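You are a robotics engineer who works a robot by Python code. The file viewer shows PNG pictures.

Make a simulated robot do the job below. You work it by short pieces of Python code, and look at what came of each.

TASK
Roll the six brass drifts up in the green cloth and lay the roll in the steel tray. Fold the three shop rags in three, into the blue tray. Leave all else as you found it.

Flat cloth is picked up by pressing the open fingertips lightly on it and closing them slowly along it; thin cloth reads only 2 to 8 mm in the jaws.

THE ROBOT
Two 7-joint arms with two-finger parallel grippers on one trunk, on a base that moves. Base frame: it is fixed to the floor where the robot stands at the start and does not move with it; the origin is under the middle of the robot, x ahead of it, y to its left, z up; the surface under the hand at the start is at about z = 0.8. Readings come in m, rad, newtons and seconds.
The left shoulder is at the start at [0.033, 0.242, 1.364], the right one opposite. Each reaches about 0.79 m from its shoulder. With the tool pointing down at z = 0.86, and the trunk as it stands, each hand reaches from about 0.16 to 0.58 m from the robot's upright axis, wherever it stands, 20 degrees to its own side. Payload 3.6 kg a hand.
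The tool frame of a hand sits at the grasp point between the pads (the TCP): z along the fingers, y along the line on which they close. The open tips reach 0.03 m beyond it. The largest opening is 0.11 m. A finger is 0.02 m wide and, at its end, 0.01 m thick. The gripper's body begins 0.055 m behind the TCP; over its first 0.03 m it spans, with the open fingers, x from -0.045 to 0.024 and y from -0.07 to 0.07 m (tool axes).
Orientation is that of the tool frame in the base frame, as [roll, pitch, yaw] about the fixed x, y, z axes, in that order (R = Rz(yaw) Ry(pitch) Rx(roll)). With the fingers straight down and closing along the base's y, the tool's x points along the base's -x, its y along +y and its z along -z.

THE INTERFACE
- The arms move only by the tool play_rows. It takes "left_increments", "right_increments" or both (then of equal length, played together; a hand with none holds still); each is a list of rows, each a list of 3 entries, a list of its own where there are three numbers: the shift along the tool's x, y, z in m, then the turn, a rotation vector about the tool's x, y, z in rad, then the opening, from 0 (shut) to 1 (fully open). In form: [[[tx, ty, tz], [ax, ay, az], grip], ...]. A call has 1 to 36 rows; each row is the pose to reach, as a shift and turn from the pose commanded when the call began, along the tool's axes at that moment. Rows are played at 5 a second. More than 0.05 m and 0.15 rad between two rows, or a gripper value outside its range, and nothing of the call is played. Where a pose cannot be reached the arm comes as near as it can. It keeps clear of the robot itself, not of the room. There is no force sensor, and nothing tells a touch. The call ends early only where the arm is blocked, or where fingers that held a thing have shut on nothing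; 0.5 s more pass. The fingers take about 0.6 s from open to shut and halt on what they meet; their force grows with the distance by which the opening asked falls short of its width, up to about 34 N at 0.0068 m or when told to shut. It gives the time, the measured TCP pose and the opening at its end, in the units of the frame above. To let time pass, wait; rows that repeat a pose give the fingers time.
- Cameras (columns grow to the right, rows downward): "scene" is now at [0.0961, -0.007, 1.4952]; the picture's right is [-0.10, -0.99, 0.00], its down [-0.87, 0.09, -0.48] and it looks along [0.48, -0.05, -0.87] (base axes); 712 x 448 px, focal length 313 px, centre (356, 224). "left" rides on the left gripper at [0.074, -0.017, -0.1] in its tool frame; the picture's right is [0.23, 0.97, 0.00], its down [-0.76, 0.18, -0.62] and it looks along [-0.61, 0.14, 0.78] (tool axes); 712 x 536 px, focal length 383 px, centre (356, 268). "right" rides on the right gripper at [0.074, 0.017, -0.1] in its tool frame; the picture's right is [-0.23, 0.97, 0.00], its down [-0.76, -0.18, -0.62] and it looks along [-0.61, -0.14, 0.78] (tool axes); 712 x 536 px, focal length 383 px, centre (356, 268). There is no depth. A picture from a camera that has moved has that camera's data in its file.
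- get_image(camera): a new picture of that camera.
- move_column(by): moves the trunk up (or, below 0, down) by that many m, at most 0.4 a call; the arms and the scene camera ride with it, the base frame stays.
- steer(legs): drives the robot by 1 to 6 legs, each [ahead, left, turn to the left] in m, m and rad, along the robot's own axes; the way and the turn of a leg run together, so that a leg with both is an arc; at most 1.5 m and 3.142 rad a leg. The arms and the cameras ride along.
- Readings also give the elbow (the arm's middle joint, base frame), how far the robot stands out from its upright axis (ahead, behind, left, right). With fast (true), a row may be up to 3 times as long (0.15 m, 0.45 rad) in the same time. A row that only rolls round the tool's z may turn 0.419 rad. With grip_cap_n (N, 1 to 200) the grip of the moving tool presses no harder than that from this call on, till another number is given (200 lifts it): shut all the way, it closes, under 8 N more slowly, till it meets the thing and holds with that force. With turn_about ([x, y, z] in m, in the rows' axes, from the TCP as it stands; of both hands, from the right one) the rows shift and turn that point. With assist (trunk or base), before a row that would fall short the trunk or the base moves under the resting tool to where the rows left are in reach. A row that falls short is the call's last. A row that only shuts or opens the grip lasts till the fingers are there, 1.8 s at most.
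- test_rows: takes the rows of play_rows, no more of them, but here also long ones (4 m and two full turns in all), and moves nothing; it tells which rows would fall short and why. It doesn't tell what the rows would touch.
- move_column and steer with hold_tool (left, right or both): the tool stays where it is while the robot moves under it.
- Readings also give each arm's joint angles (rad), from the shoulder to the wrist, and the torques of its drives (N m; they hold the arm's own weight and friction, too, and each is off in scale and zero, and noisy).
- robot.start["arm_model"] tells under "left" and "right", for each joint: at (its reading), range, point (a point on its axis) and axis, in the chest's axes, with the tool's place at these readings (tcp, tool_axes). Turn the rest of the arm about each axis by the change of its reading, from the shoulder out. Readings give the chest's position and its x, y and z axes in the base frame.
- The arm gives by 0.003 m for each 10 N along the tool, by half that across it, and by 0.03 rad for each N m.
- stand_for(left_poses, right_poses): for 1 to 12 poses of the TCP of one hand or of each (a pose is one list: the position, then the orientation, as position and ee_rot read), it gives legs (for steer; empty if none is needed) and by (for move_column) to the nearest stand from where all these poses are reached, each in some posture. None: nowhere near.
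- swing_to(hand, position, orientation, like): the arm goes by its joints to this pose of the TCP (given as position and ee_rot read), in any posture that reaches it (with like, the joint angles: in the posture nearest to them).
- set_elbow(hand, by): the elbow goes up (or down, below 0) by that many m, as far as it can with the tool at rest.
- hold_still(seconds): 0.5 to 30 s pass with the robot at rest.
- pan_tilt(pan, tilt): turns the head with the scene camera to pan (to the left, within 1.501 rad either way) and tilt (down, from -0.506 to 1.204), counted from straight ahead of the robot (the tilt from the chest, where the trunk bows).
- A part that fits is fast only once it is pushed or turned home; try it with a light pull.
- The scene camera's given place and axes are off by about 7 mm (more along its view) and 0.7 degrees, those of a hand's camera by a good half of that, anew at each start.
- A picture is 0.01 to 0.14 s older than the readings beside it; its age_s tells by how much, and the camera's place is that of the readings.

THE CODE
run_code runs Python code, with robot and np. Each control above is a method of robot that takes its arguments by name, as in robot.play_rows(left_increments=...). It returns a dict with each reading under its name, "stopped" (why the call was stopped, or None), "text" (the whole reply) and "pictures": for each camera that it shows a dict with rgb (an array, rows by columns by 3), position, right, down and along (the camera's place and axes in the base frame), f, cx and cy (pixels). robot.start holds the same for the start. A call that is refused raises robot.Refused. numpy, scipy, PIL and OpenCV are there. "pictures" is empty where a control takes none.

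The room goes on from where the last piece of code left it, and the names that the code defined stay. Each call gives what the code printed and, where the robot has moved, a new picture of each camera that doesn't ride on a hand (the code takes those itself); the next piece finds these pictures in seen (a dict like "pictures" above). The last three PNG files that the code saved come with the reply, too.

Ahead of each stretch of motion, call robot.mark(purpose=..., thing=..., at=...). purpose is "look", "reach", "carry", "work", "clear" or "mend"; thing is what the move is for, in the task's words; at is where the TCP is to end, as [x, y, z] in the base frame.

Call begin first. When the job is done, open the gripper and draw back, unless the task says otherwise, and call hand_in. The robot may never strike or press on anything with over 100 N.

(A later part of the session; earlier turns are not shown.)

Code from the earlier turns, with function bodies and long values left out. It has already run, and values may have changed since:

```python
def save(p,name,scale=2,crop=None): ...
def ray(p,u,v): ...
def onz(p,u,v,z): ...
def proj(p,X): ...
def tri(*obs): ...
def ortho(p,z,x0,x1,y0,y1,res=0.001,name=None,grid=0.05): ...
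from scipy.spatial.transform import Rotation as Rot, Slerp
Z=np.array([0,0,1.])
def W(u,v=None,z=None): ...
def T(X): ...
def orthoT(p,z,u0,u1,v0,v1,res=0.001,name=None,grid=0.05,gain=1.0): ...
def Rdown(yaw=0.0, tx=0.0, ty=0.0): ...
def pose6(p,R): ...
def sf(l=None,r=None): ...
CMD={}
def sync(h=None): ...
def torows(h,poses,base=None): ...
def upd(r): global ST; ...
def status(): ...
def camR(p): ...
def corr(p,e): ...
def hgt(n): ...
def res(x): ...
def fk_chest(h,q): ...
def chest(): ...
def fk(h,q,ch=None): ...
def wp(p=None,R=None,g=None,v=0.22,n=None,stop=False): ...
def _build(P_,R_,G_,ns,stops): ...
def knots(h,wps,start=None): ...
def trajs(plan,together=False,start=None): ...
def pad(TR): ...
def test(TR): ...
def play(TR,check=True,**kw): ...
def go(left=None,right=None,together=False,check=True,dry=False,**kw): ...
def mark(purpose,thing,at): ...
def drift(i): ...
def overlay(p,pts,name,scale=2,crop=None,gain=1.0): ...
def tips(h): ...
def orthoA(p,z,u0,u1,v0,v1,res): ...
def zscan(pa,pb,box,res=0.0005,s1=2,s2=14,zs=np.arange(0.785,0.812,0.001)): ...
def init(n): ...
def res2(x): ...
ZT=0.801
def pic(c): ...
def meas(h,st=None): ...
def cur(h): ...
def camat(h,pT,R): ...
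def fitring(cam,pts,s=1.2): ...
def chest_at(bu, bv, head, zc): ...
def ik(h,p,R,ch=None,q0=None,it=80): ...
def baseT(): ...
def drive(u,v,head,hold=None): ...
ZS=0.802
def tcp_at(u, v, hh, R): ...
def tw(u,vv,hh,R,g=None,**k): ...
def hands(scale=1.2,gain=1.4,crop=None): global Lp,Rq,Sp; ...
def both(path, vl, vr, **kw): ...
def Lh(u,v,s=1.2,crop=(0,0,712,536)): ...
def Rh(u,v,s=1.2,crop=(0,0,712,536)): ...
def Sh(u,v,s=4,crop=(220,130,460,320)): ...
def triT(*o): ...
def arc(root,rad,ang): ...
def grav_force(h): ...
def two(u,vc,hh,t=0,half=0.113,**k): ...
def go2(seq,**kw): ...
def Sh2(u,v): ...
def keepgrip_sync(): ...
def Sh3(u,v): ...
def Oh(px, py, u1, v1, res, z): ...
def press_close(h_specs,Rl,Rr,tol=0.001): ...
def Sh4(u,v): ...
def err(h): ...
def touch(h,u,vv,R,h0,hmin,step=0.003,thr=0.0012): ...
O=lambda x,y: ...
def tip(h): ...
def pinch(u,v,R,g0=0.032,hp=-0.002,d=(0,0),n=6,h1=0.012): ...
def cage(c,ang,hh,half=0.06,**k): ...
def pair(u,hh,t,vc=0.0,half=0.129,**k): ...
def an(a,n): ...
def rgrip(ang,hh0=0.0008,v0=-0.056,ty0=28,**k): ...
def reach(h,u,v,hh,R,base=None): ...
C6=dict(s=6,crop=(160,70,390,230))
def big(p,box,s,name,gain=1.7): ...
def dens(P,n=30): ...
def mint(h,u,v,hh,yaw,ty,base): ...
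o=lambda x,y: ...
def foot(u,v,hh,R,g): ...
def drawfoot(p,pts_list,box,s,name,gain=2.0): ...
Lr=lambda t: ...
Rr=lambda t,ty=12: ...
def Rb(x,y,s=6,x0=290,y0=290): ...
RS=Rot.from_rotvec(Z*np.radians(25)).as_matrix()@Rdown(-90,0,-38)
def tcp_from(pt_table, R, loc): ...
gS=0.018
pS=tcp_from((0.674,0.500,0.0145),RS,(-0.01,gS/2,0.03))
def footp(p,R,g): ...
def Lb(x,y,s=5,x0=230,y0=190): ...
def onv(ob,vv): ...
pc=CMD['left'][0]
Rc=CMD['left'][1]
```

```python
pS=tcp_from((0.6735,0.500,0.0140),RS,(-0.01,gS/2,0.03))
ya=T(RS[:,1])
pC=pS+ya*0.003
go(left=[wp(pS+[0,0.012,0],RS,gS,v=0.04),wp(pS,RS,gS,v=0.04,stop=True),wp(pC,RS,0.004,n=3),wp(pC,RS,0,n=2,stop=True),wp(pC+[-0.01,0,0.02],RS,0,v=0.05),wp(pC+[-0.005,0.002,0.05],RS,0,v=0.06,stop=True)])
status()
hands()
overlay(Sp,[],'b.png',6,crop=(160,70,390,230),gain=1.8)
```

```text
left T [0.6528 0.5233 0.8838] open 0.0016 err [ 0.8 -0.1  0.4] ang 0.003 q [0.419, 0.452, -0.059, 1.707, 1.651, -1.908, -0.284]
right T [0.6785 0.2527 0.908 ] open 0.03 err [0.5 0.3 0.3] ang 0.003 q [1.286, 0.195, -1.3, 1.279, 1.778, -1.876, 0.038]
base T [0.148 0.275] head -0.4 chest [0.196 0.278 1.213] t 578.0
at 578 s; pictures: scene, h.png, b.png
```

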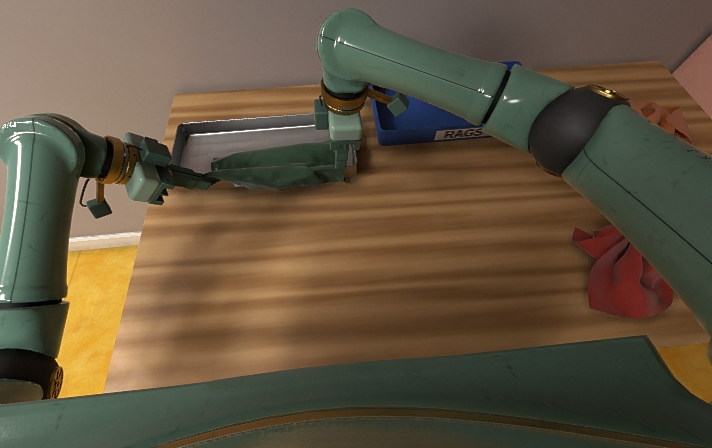

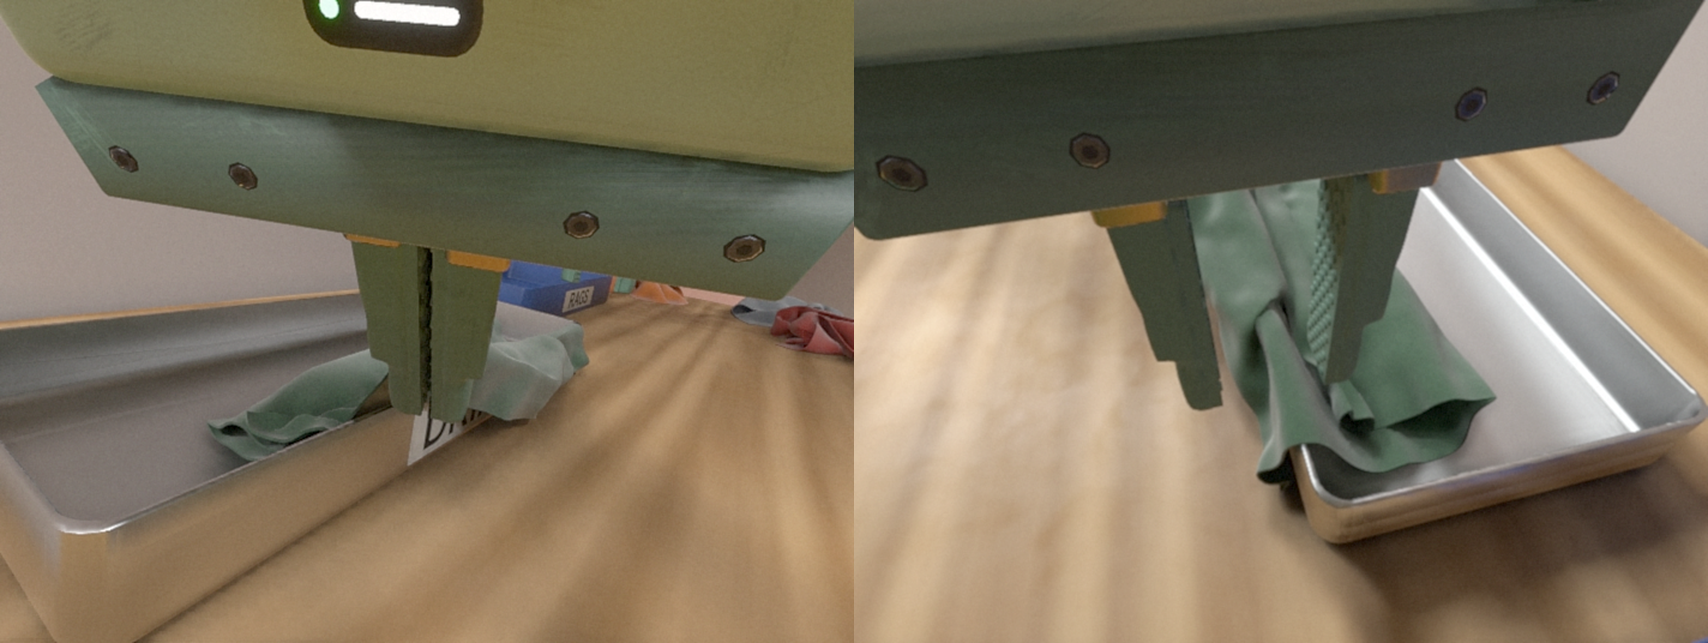

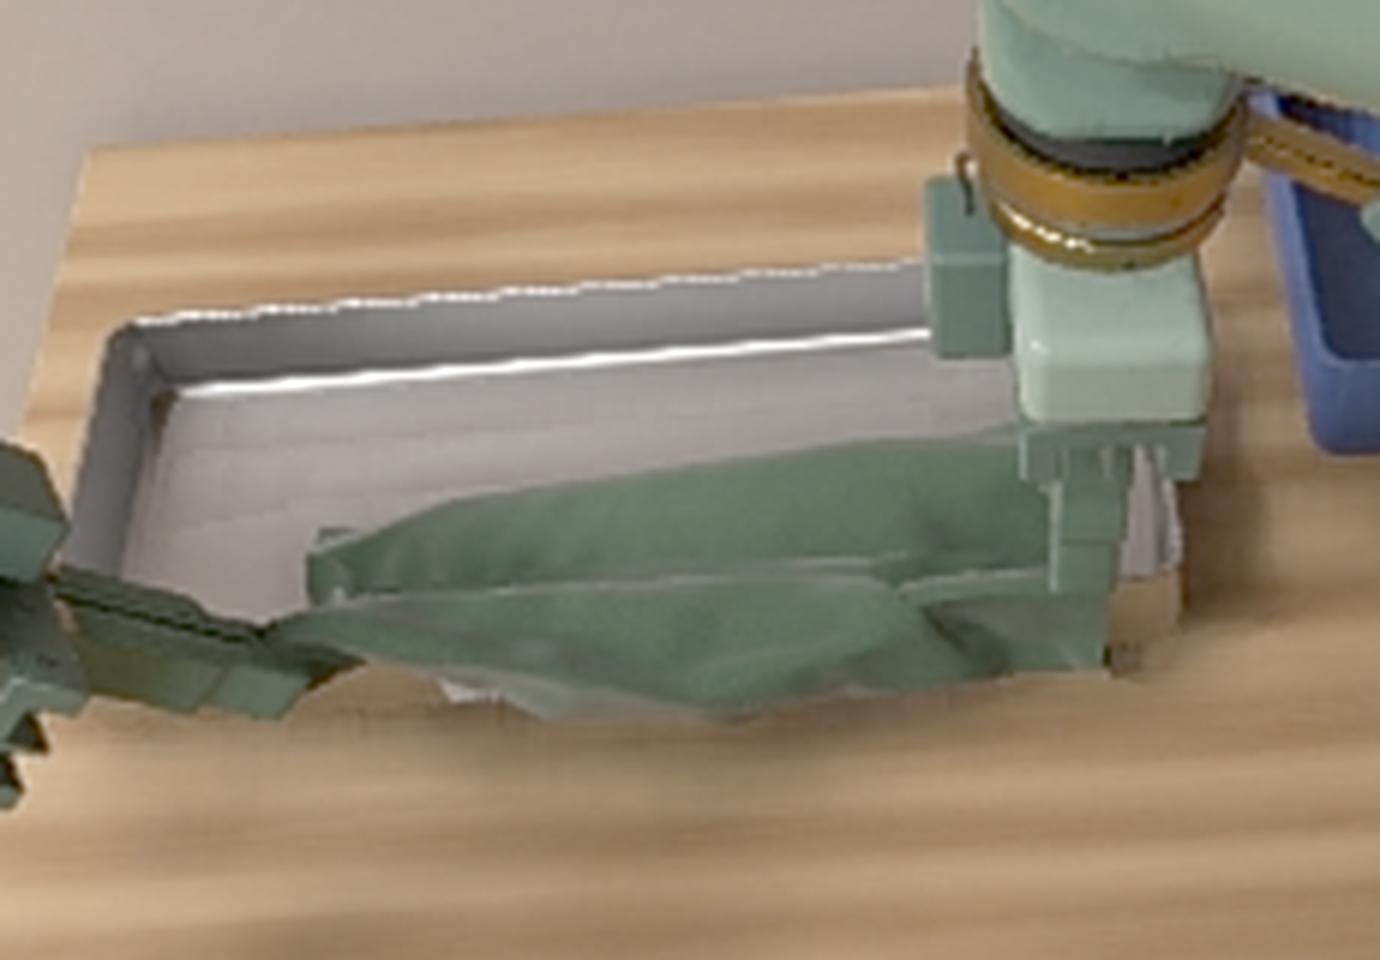

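```python
RS2=Rdown(-85,0,-25)
def lc(u,v,h,R,**k): return wp(tcp_from((u,v,h),R,(-0.006,0,0.026)),R,**k)
print(T(CMD['left'][0]+CMD['left'][1]@np.array((-0.006,0,0.026)))-[0,0,ZS])
mark('work','green cloth',[0.72,0.515,0.92])
go(left=[lc(0.685,0.508,0.088,Rdown(-75,-6,-31),v=0.06),lc(0.722,0.508,0.096,RS2,v=0.06,stop=True)])
status()
hands()
overlay(Sp,[],'b.png',6,crop=(160,70,390,230),gain=1.8)
```

```text
[0.66068928 0.50455293 0.0646894 ]
Traceback (most recent call last):
  File "code195", line 5, in <module>
    go(left=[lc(0.685,0.508,0.088,Rdown(-75,-6,-31),v=0.06),lc(0.722,0.508,0.096,RS2,v=0.06,stop=True)])
             ~~^^^^^^^^^^^^^^^^^^^^^^^^^^^^^^^^^^^^^^^^^^^^
TypeError: lc() got multiple values for argument 'v'
at 578 s; pictures: none, as the robot has not moved
```

```python
def lcp(uu,vv,h,R,**k): return wp(tcp_from((uu,vv,h),R,(-0.006,0,0.026)),R,**k)
go(left=[lcp(0.685,0.508,0.088,Rdown(-75,-6,-31),v=0.06),lcp(0.722,0.508,0.096,RS2,v=0.06,stop=True)])
status()
hands()
overlay(Sp,[],'b.png',6,crop=(160,70,390,230),gain=1.8)
```

```text
left T [0.722  0.5236 0.9195] open 0.0016 err [ 0.5 -0.8  0.5] ang 0.002 q [0.915, 0.429, -0.358, 1.223, 1.824, -2.241, -0.394]
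right T [0.6788 0.2525 0.9079] open 0.03 err [0.8 0.1 0.2] ang 0.003 q [1.288, 0.195, -1.3, 1.279, 1.778, -1.876, 0.038]
base T [0.148 0.275] head -0.4 chest [0.196 0.277 1.213] t 579.9
at 580 s; pictures: scene, h.png, b.png
```

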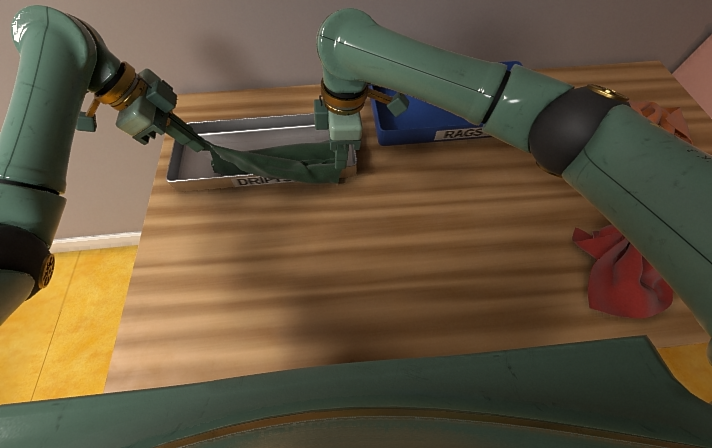

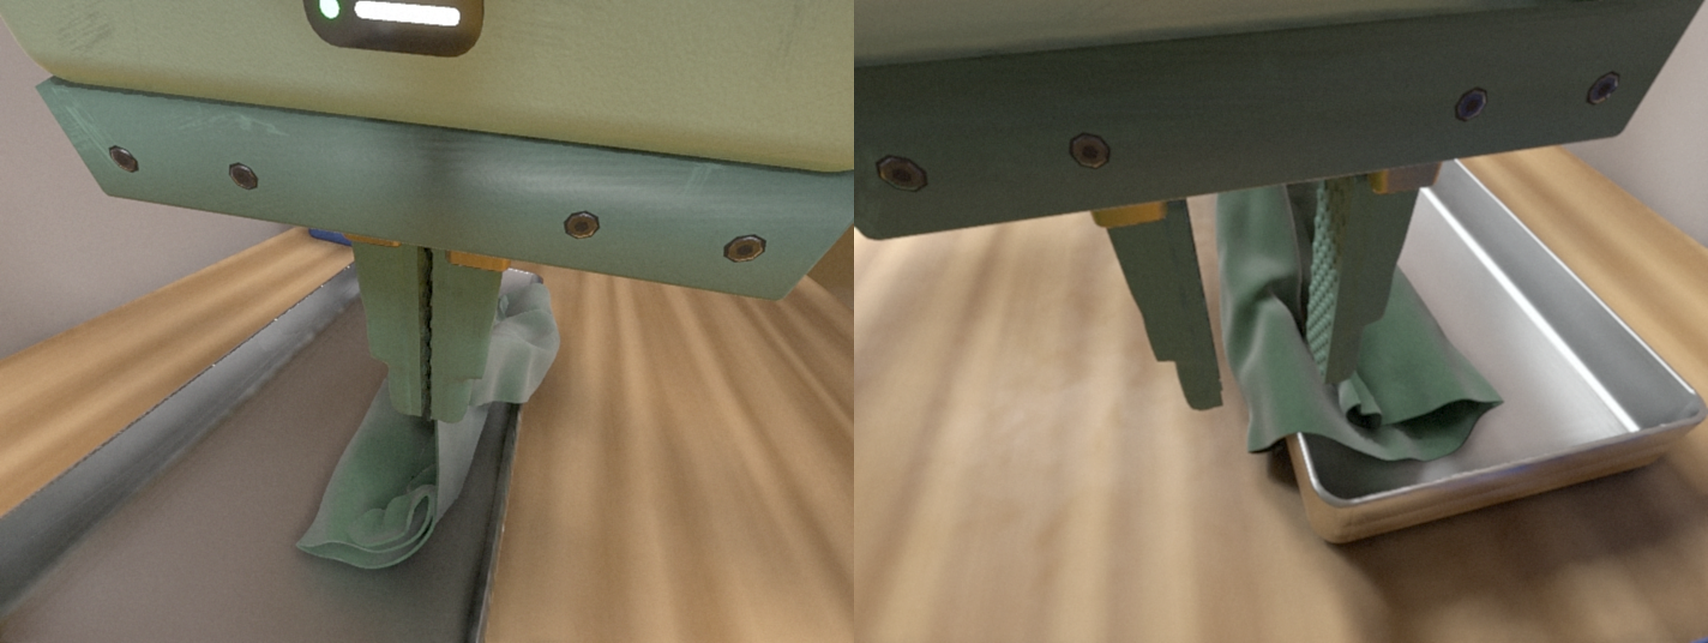

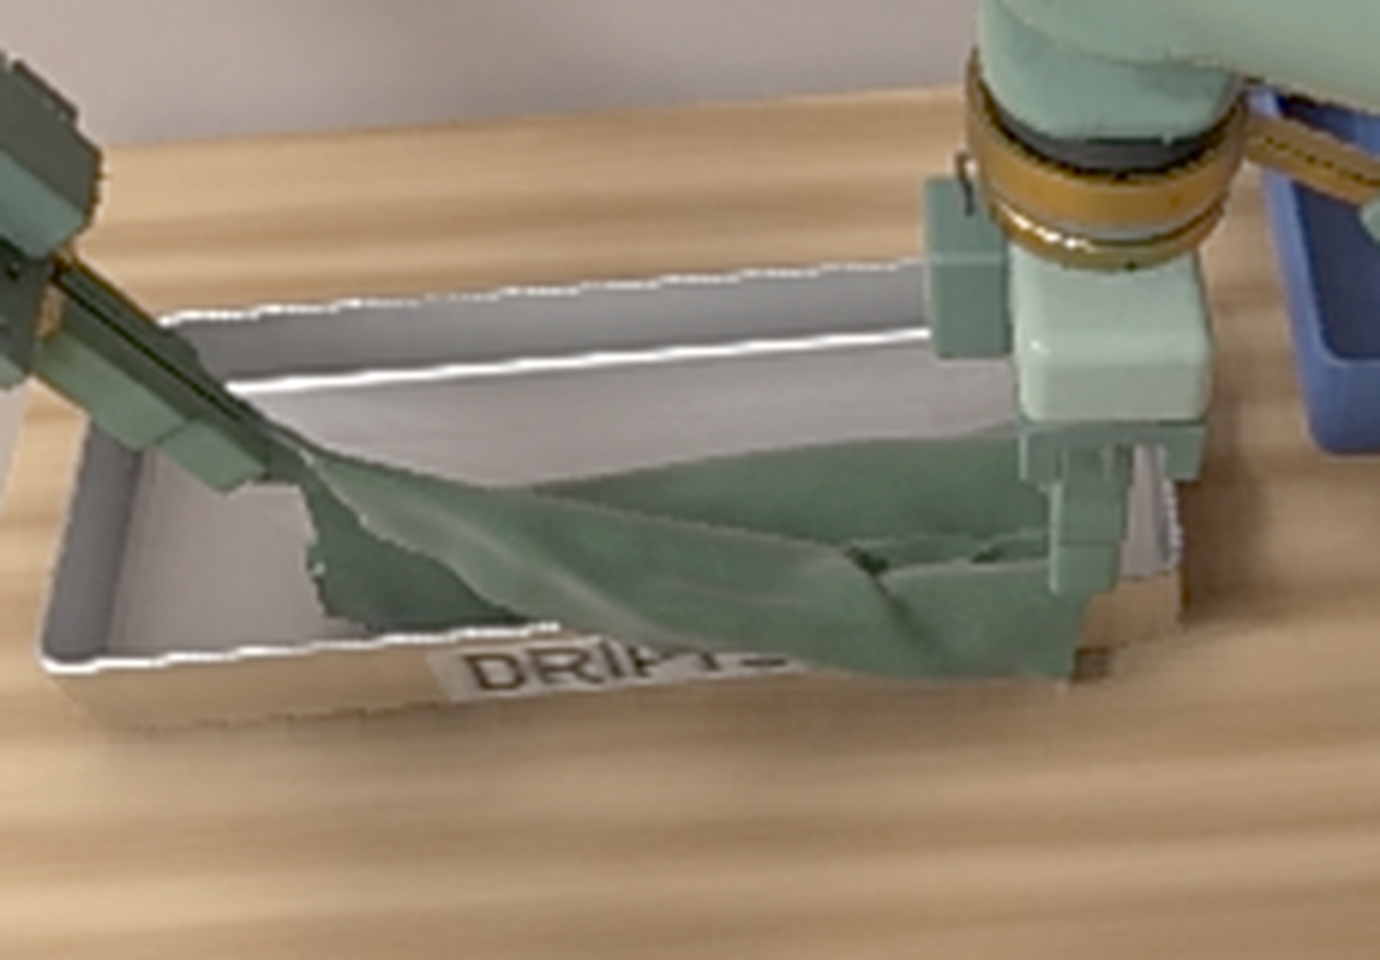

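```python
big(Rq,(290,230,550,420),6,'c.png',gain=2.4)
def Rb(x,y,s=6,x0=290,y0=230): return (Rq,712-(x0+x/s),536-(y0+y/s))
print(triT(Rh(1249,451),Sh(1072,678,**C6)))
print(triT(Rh(1249,451),Lh(547,287)))
```

```text
(array([0.6689, 0.262 , 0.0134]), [3.1, 0.6])
(array([0.6778, 0.25  , 0.0384]), [19.0, 8.3])
at 580 s; pictures: c.png
```

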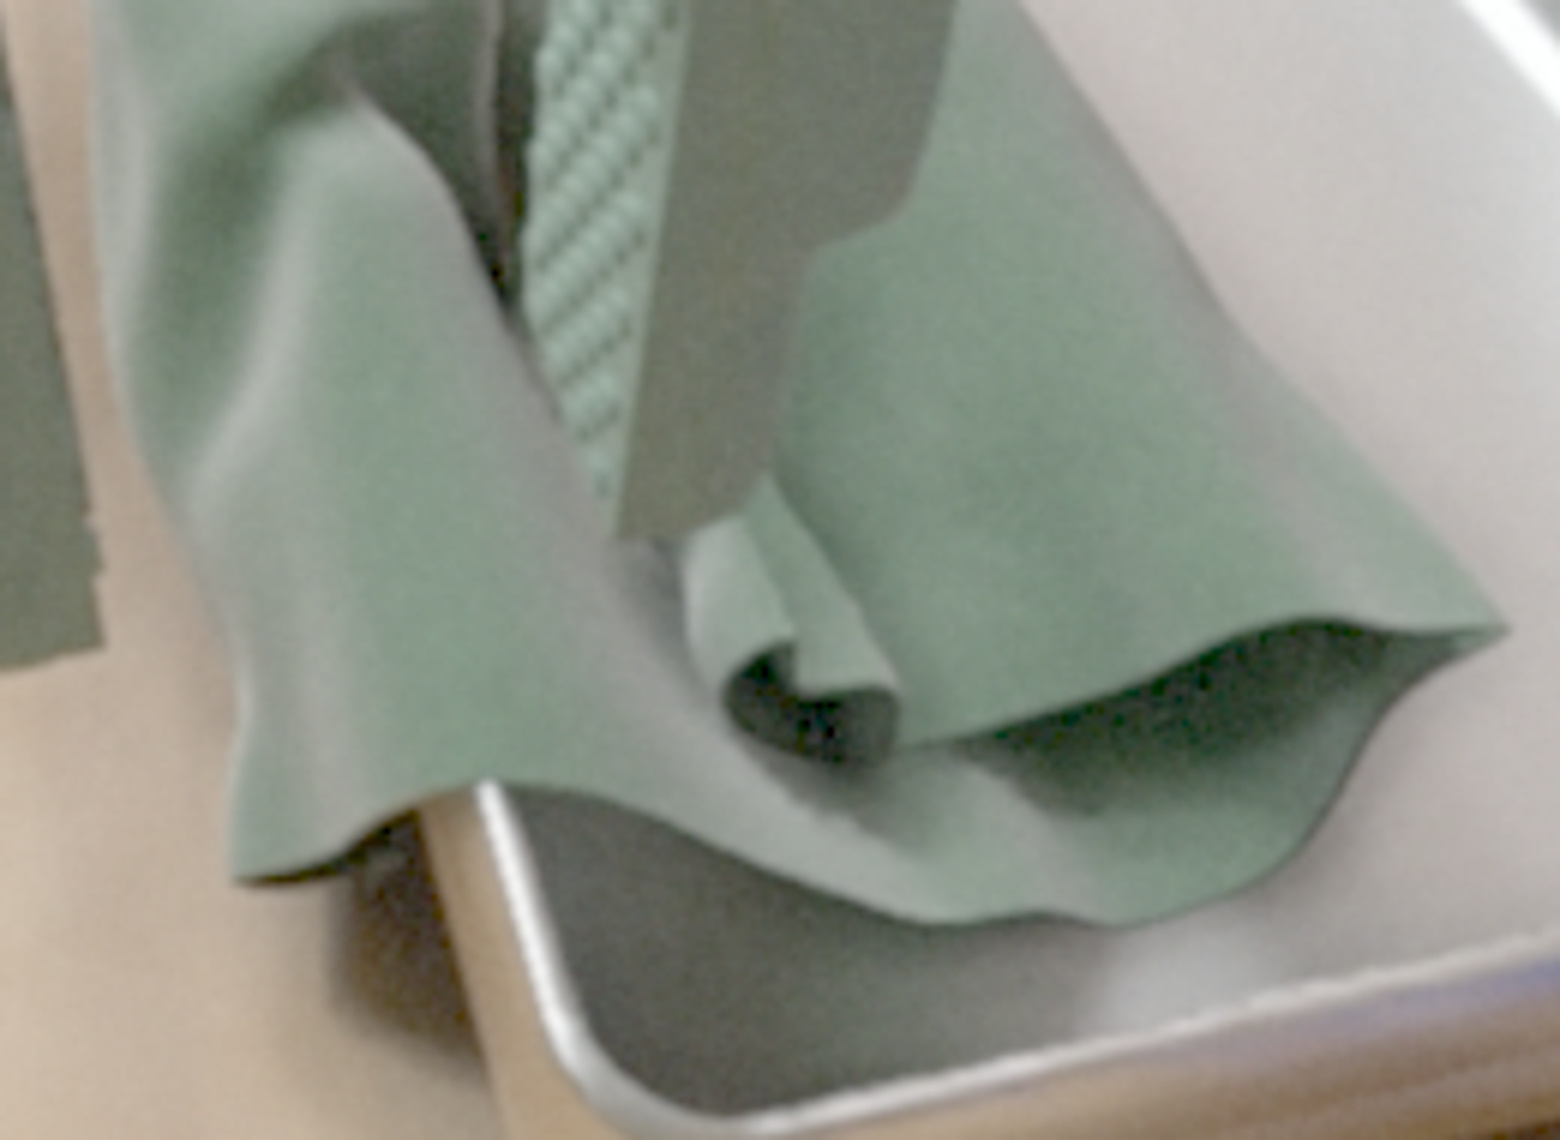

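```python
RN=Rdown(90,-50,6)
print(T(RN[:,1]),T(RN[:,2]))
gN=0.042
sg=-1 if T(RN[:,1])[0]>0 else 1   # sign of tool y on the near (lower) finger
def low(uu,vv,h,g,R=None,**k):
    R=RN if R is None else R
    return wp(tcp_from((uu,vv,h),R,(0,sg*g/2,0.03)),R,g,**k)
pN=tcp_from((0.674,0.275,0.010),RN,(0,sg*gN/2,0.03))
print(ik('right',W(pN),RN,chest_at(*baseT(),1.213))[:2])
mark('reach','green cloth',list(pN))
go(right=[tw(0.655,0.268,0.065,Rdown(90,-28,6),g=0.038,v=0.12),low(0.648,0.275,0.016,gN,v=0.1,stop=True)])
status()
hands()
drawfoot(Rq,[(footp(pN,RN,gN),'red')],(230,190,540,420),5,'a.png',gain=2.2)
```

```text
[-6.42787610e-01  2.10055100e-16 -7.66044443e-01] [ 0.76184797  0.10452846 -0.63926635]
(array([ 0.99984161,  0.27481085, -1.5381583 ,  1.65971411,  0.4576057 ,
       -1.51622987,  0.40351457]), np.float64(3.3858800372650933e-06))
left T [0.7215 0.5243 0.9194] open 0.0016 err [ 0.  -0.1  0.4] ang 0.002 q [0.913, 0.431, -0.356, 1.227, 1.824, -2.239, -0.393]
right T [0.6384 0.2719 0.8538] open 0.041 err [-0.2 -0.   0.5] ang 0.004 q [1.011, 0.316, -1.593, 1.78, 0.487, -1.623, 0.504]
base T [0.148 0.275] head -0.4 chest [0.195 0.278 1.213] t 582.0
at 582 s; pictures: scene, h.png, a.png
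```

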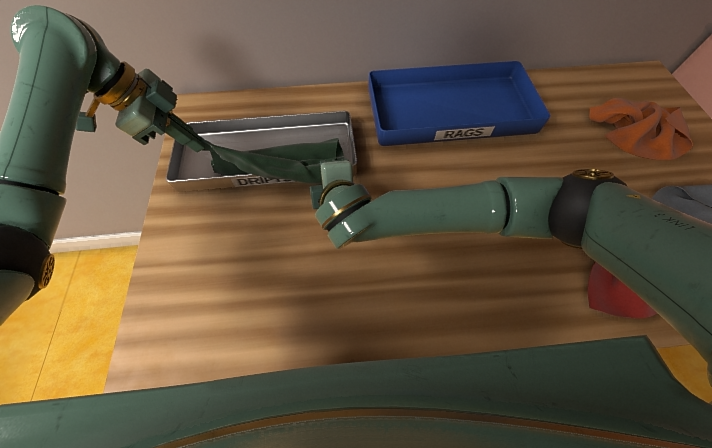

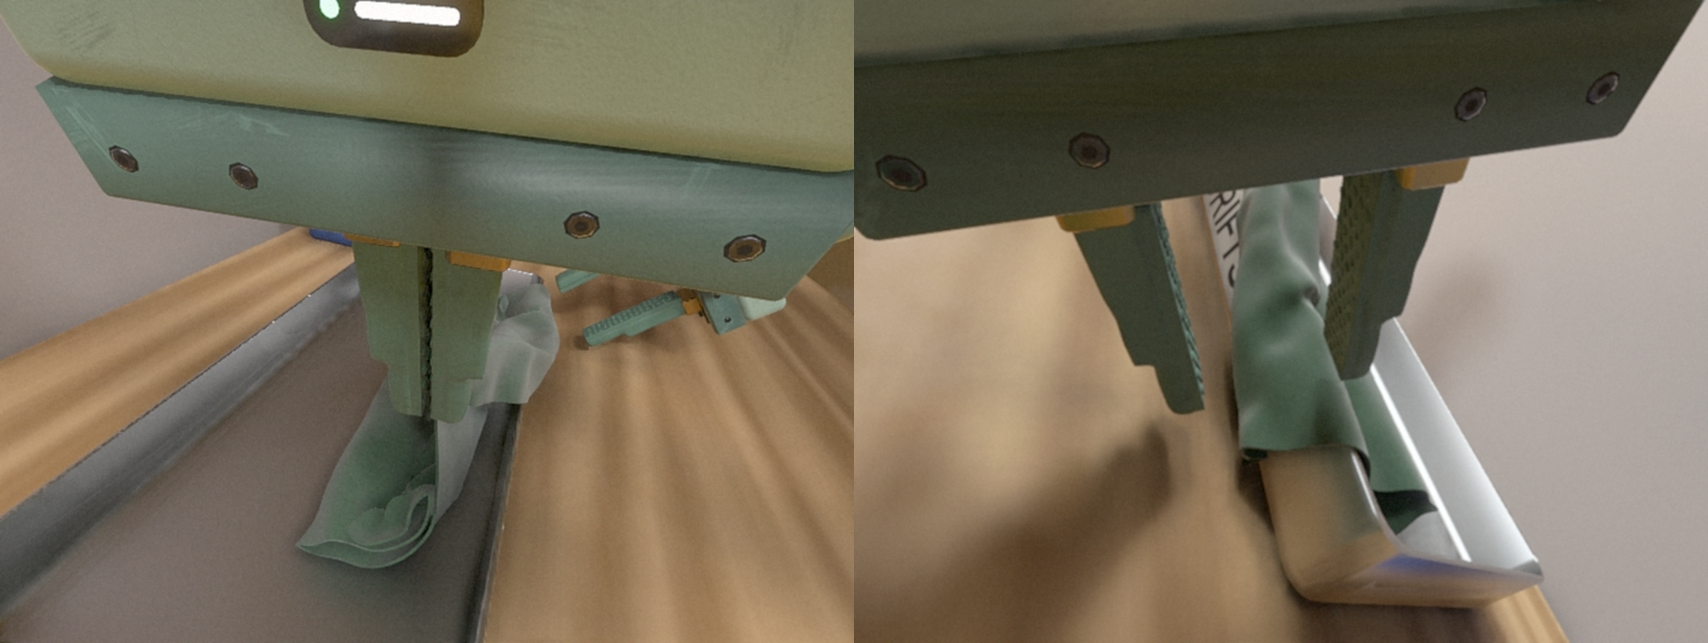

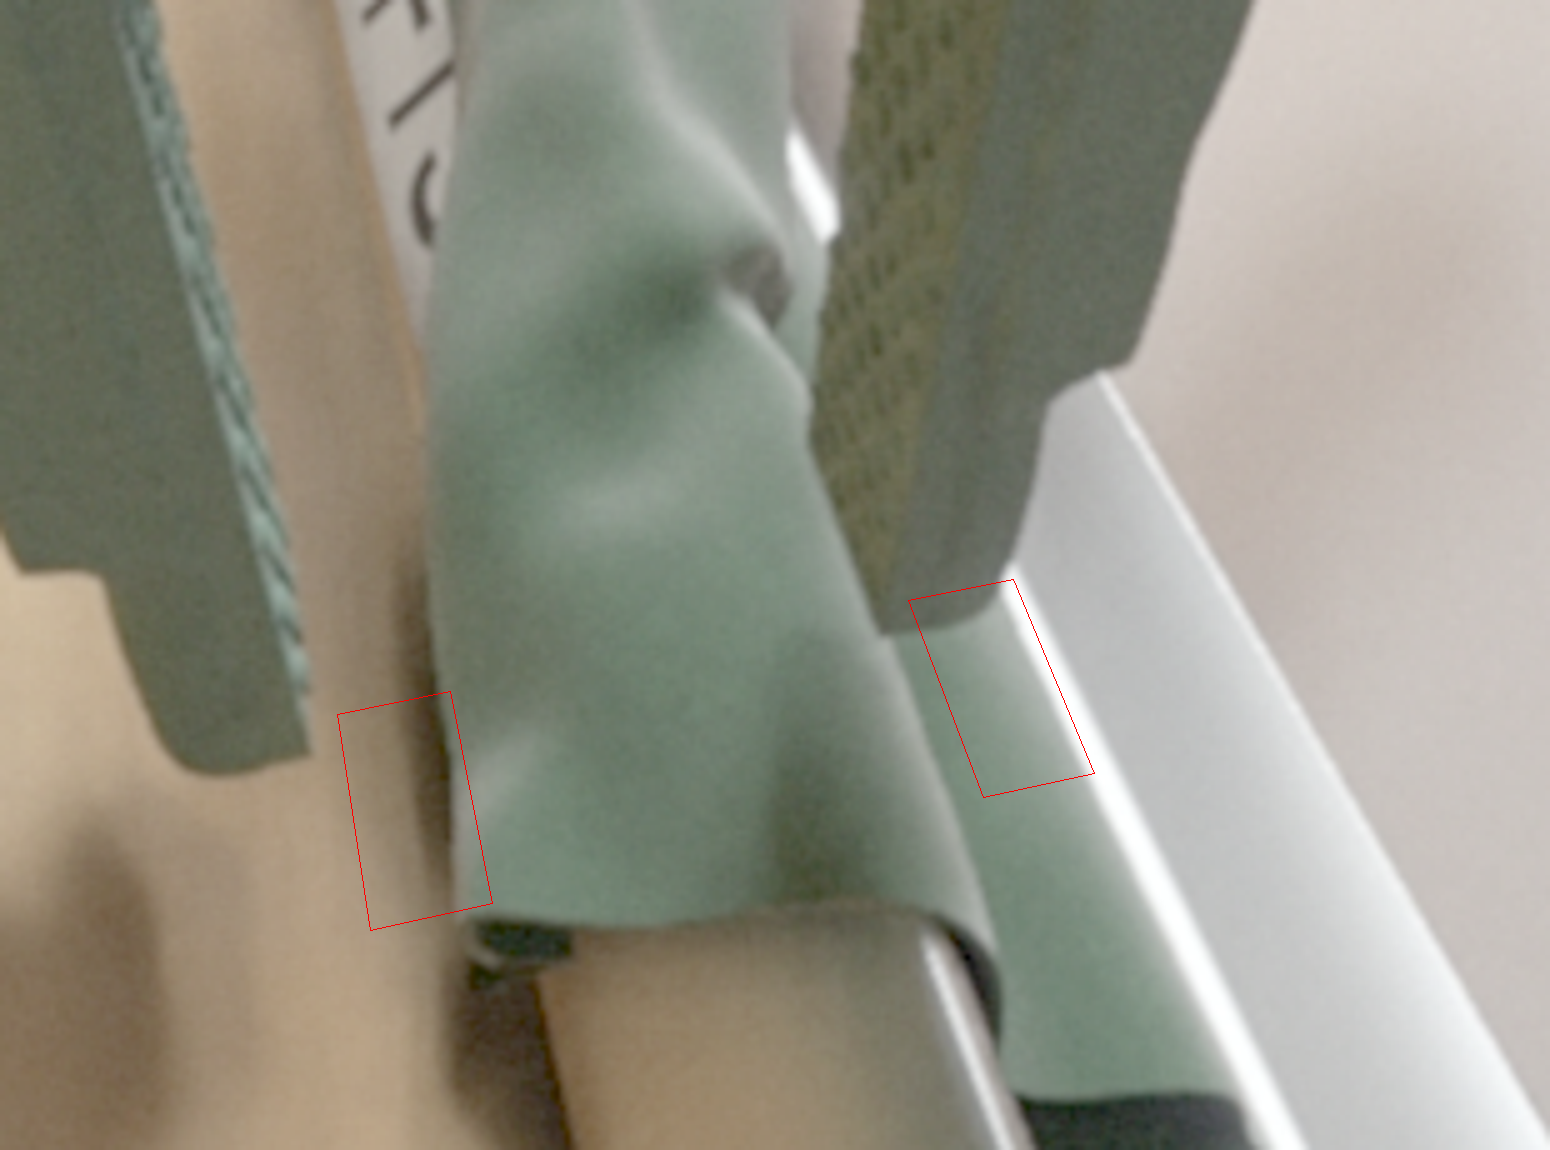

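```python
mark('work','green cloth',[0.67,0.273,0.87])
go(right=[low(0.662,0.276,0.009,gN,v=0.06),low(0.680,0.276,0.009,gN,v=0.04,stop=True),low(0.682,0.276,0.026,0.026,n=4),low(0.685,0.276,0.042,0.004,n=4),low(0.686,0.276,0.044,0.0,n=2,stop=True),low(0.693,0.276,0.066,0.0,Rdown(90,-40,6),v=0.05,stop=True)])
status()
hands()
overlay(Sp,[],'b.png',6,crop=(160,70,390,230),gain=1.8)
```

```text
left T [0.722  0.5243 0.9189] open 0.0016 err [ 0.5 -0.1 -0.1] ang 0.003 q [0.911, 0.429, -0.354, 1.222, 1.819, -2.236, -0.4]
right T [0.6745 0.2729 0.8912] open 0.0027 err [ 0.7 -0.   0.4] ang 0.003 q [1.14, 0.3, -1.484, 1.714, 0.834, -1.606, 0.34]
base T [0.148 0.275] head -0.4 chest [0.195 0.278 1.214] t 586.4
at 587 s; pictures: scene, h.png, b.png
```

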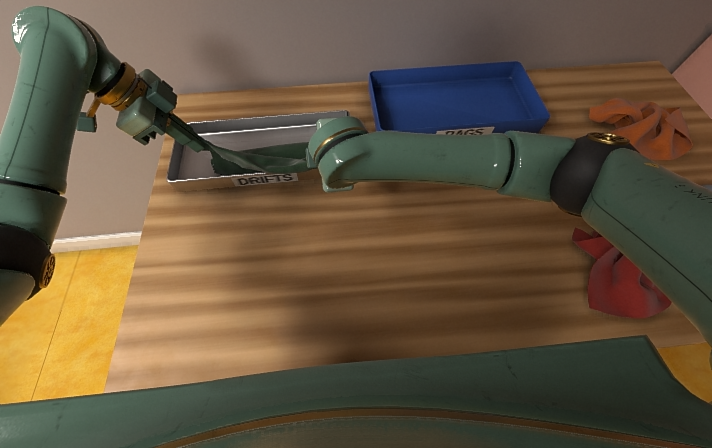

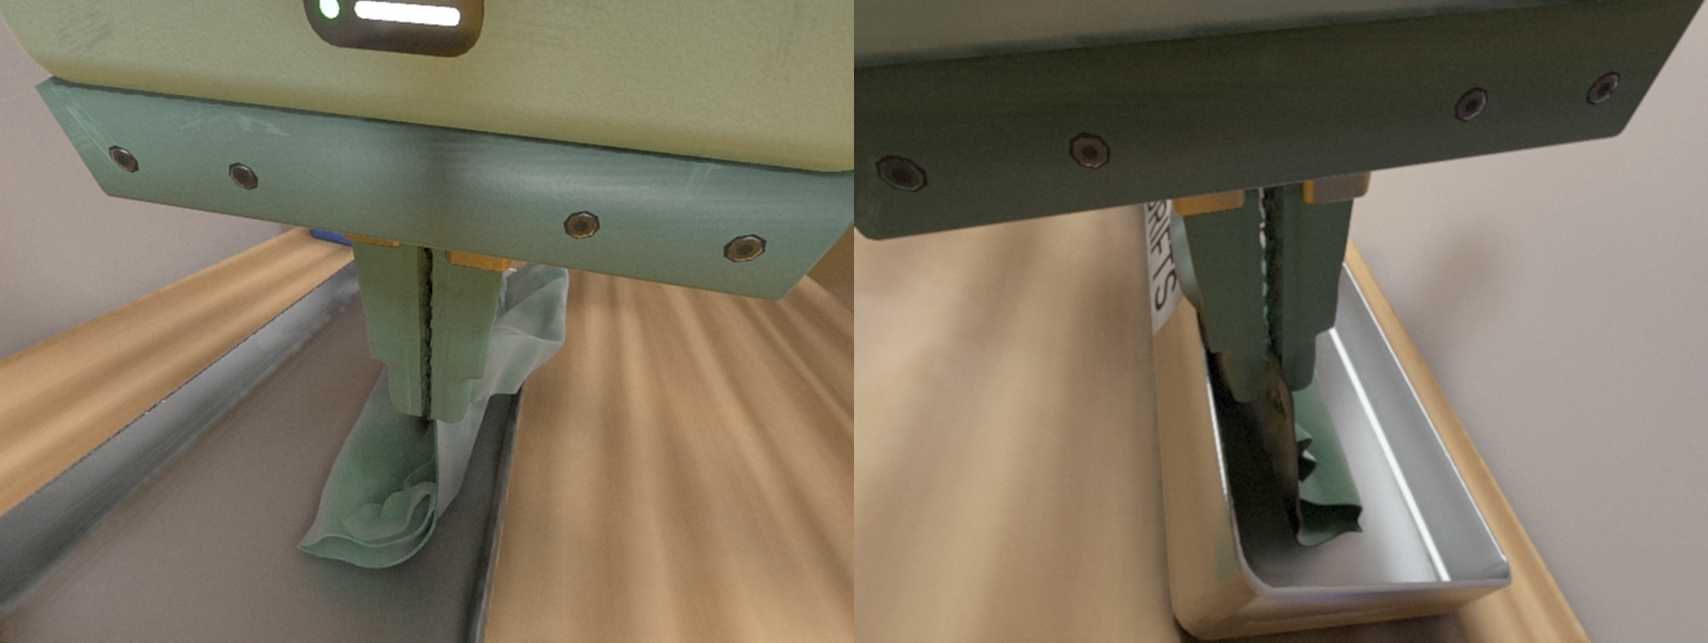

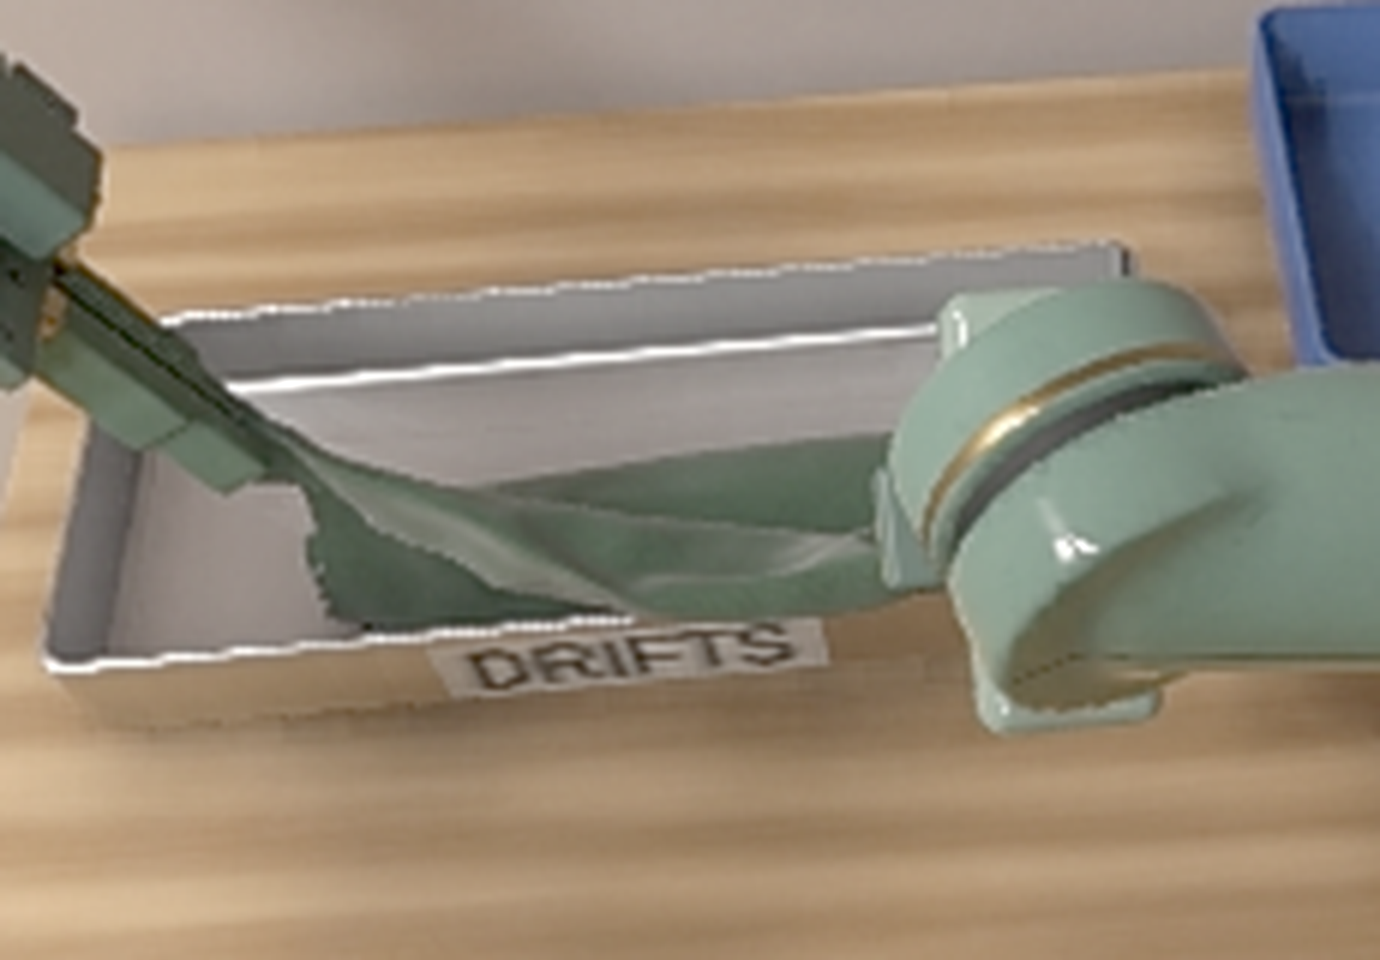

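```python
mark('work','green cloth',[0.755,0.267,0.91])
go2([(lcp(0.732,0.512,0.098,RS2,v=0.04),tw(0.72,0.270,0.080,Rdown(90,-28,8),v=0.05)),(lcp(0.752,0.515,0.097,Rdown(-95,-3,-22),v=0.04,stop=True),tw(0.755,0.267,0.083,Rdown(90,-16,10),v=0.05,stop=True))])
status()
hands()
overlay(Sp,[],'b.png',6,crop=(160,70,390,230),gain=1.8)
```

```text
left T [0.7517 0.5296 0.921 ] open 0.0016 err [ 0.4 -0.6  0.2] ang 0.005 q [0.984, 0.365, -0.323, 1.091, 1.658, -2.185, -0.703]
right T [0.7475 0.2626 0.915 ] open 0.0027 err [ 0.6  0.8 -0.1] ang 0.005 q [1.302, 0.175, -1.299, 1.18, 1.468, -1.541, -0.19]
base T [0.148 0.275] head -0.4 chest [0.195 0.278 1.214] t 588.9
at 589 s; pictures: scene, h.png, b.png
```

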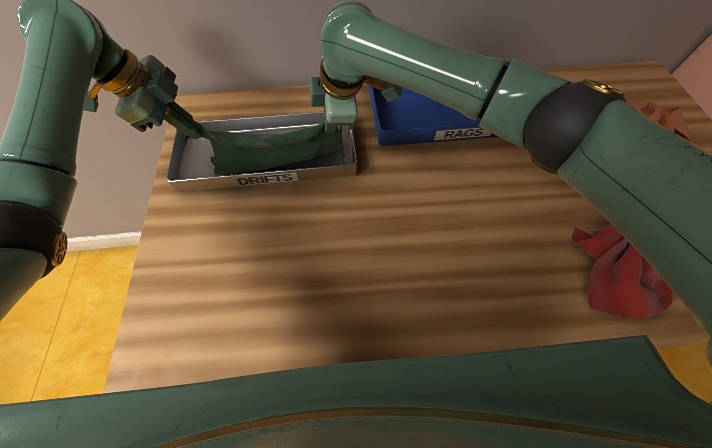

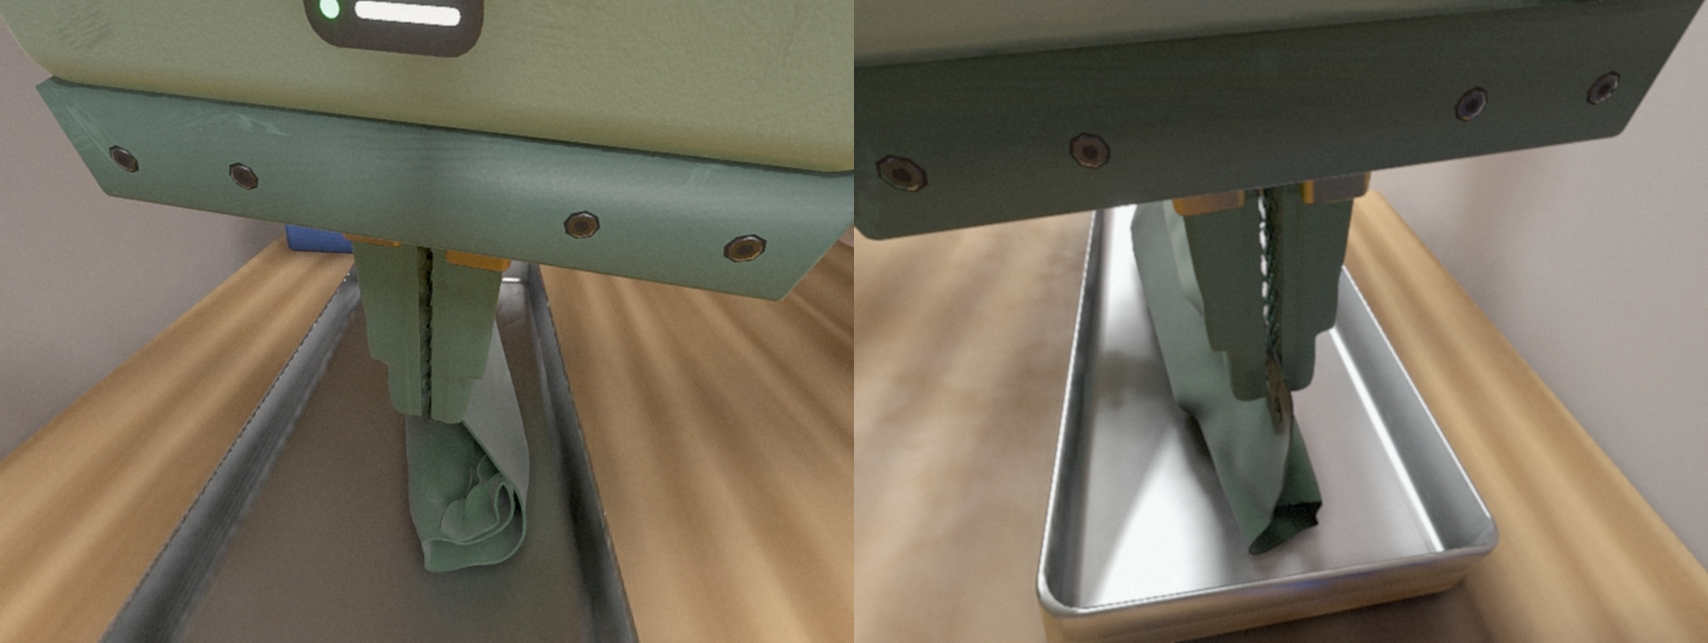

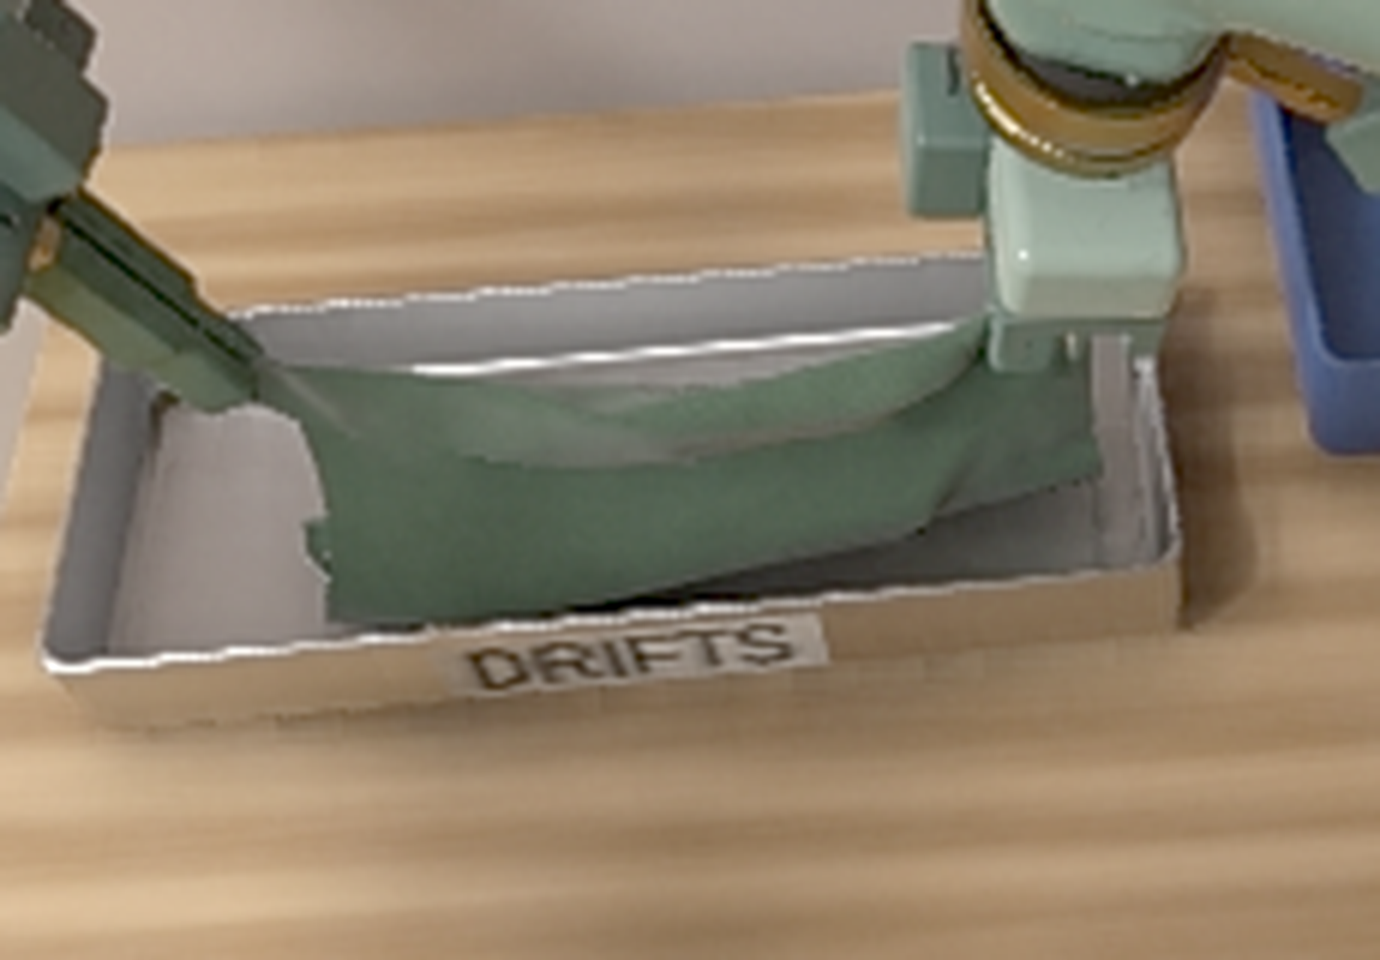

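```python
orthoT(Sp,ZT+0.010,0.66,0.90,0.2,0.62,res=0.0003,name='b.png',grid=0.02,gain=1.8)
big(Rq,(230,280,450,490),5,'c.png',gain=2.4)
big(Lp,(300,300,500,500),5,'a.png',gain=2.4)
```

```text
at 589 s; pictures: b.png, c.png, a.png
```

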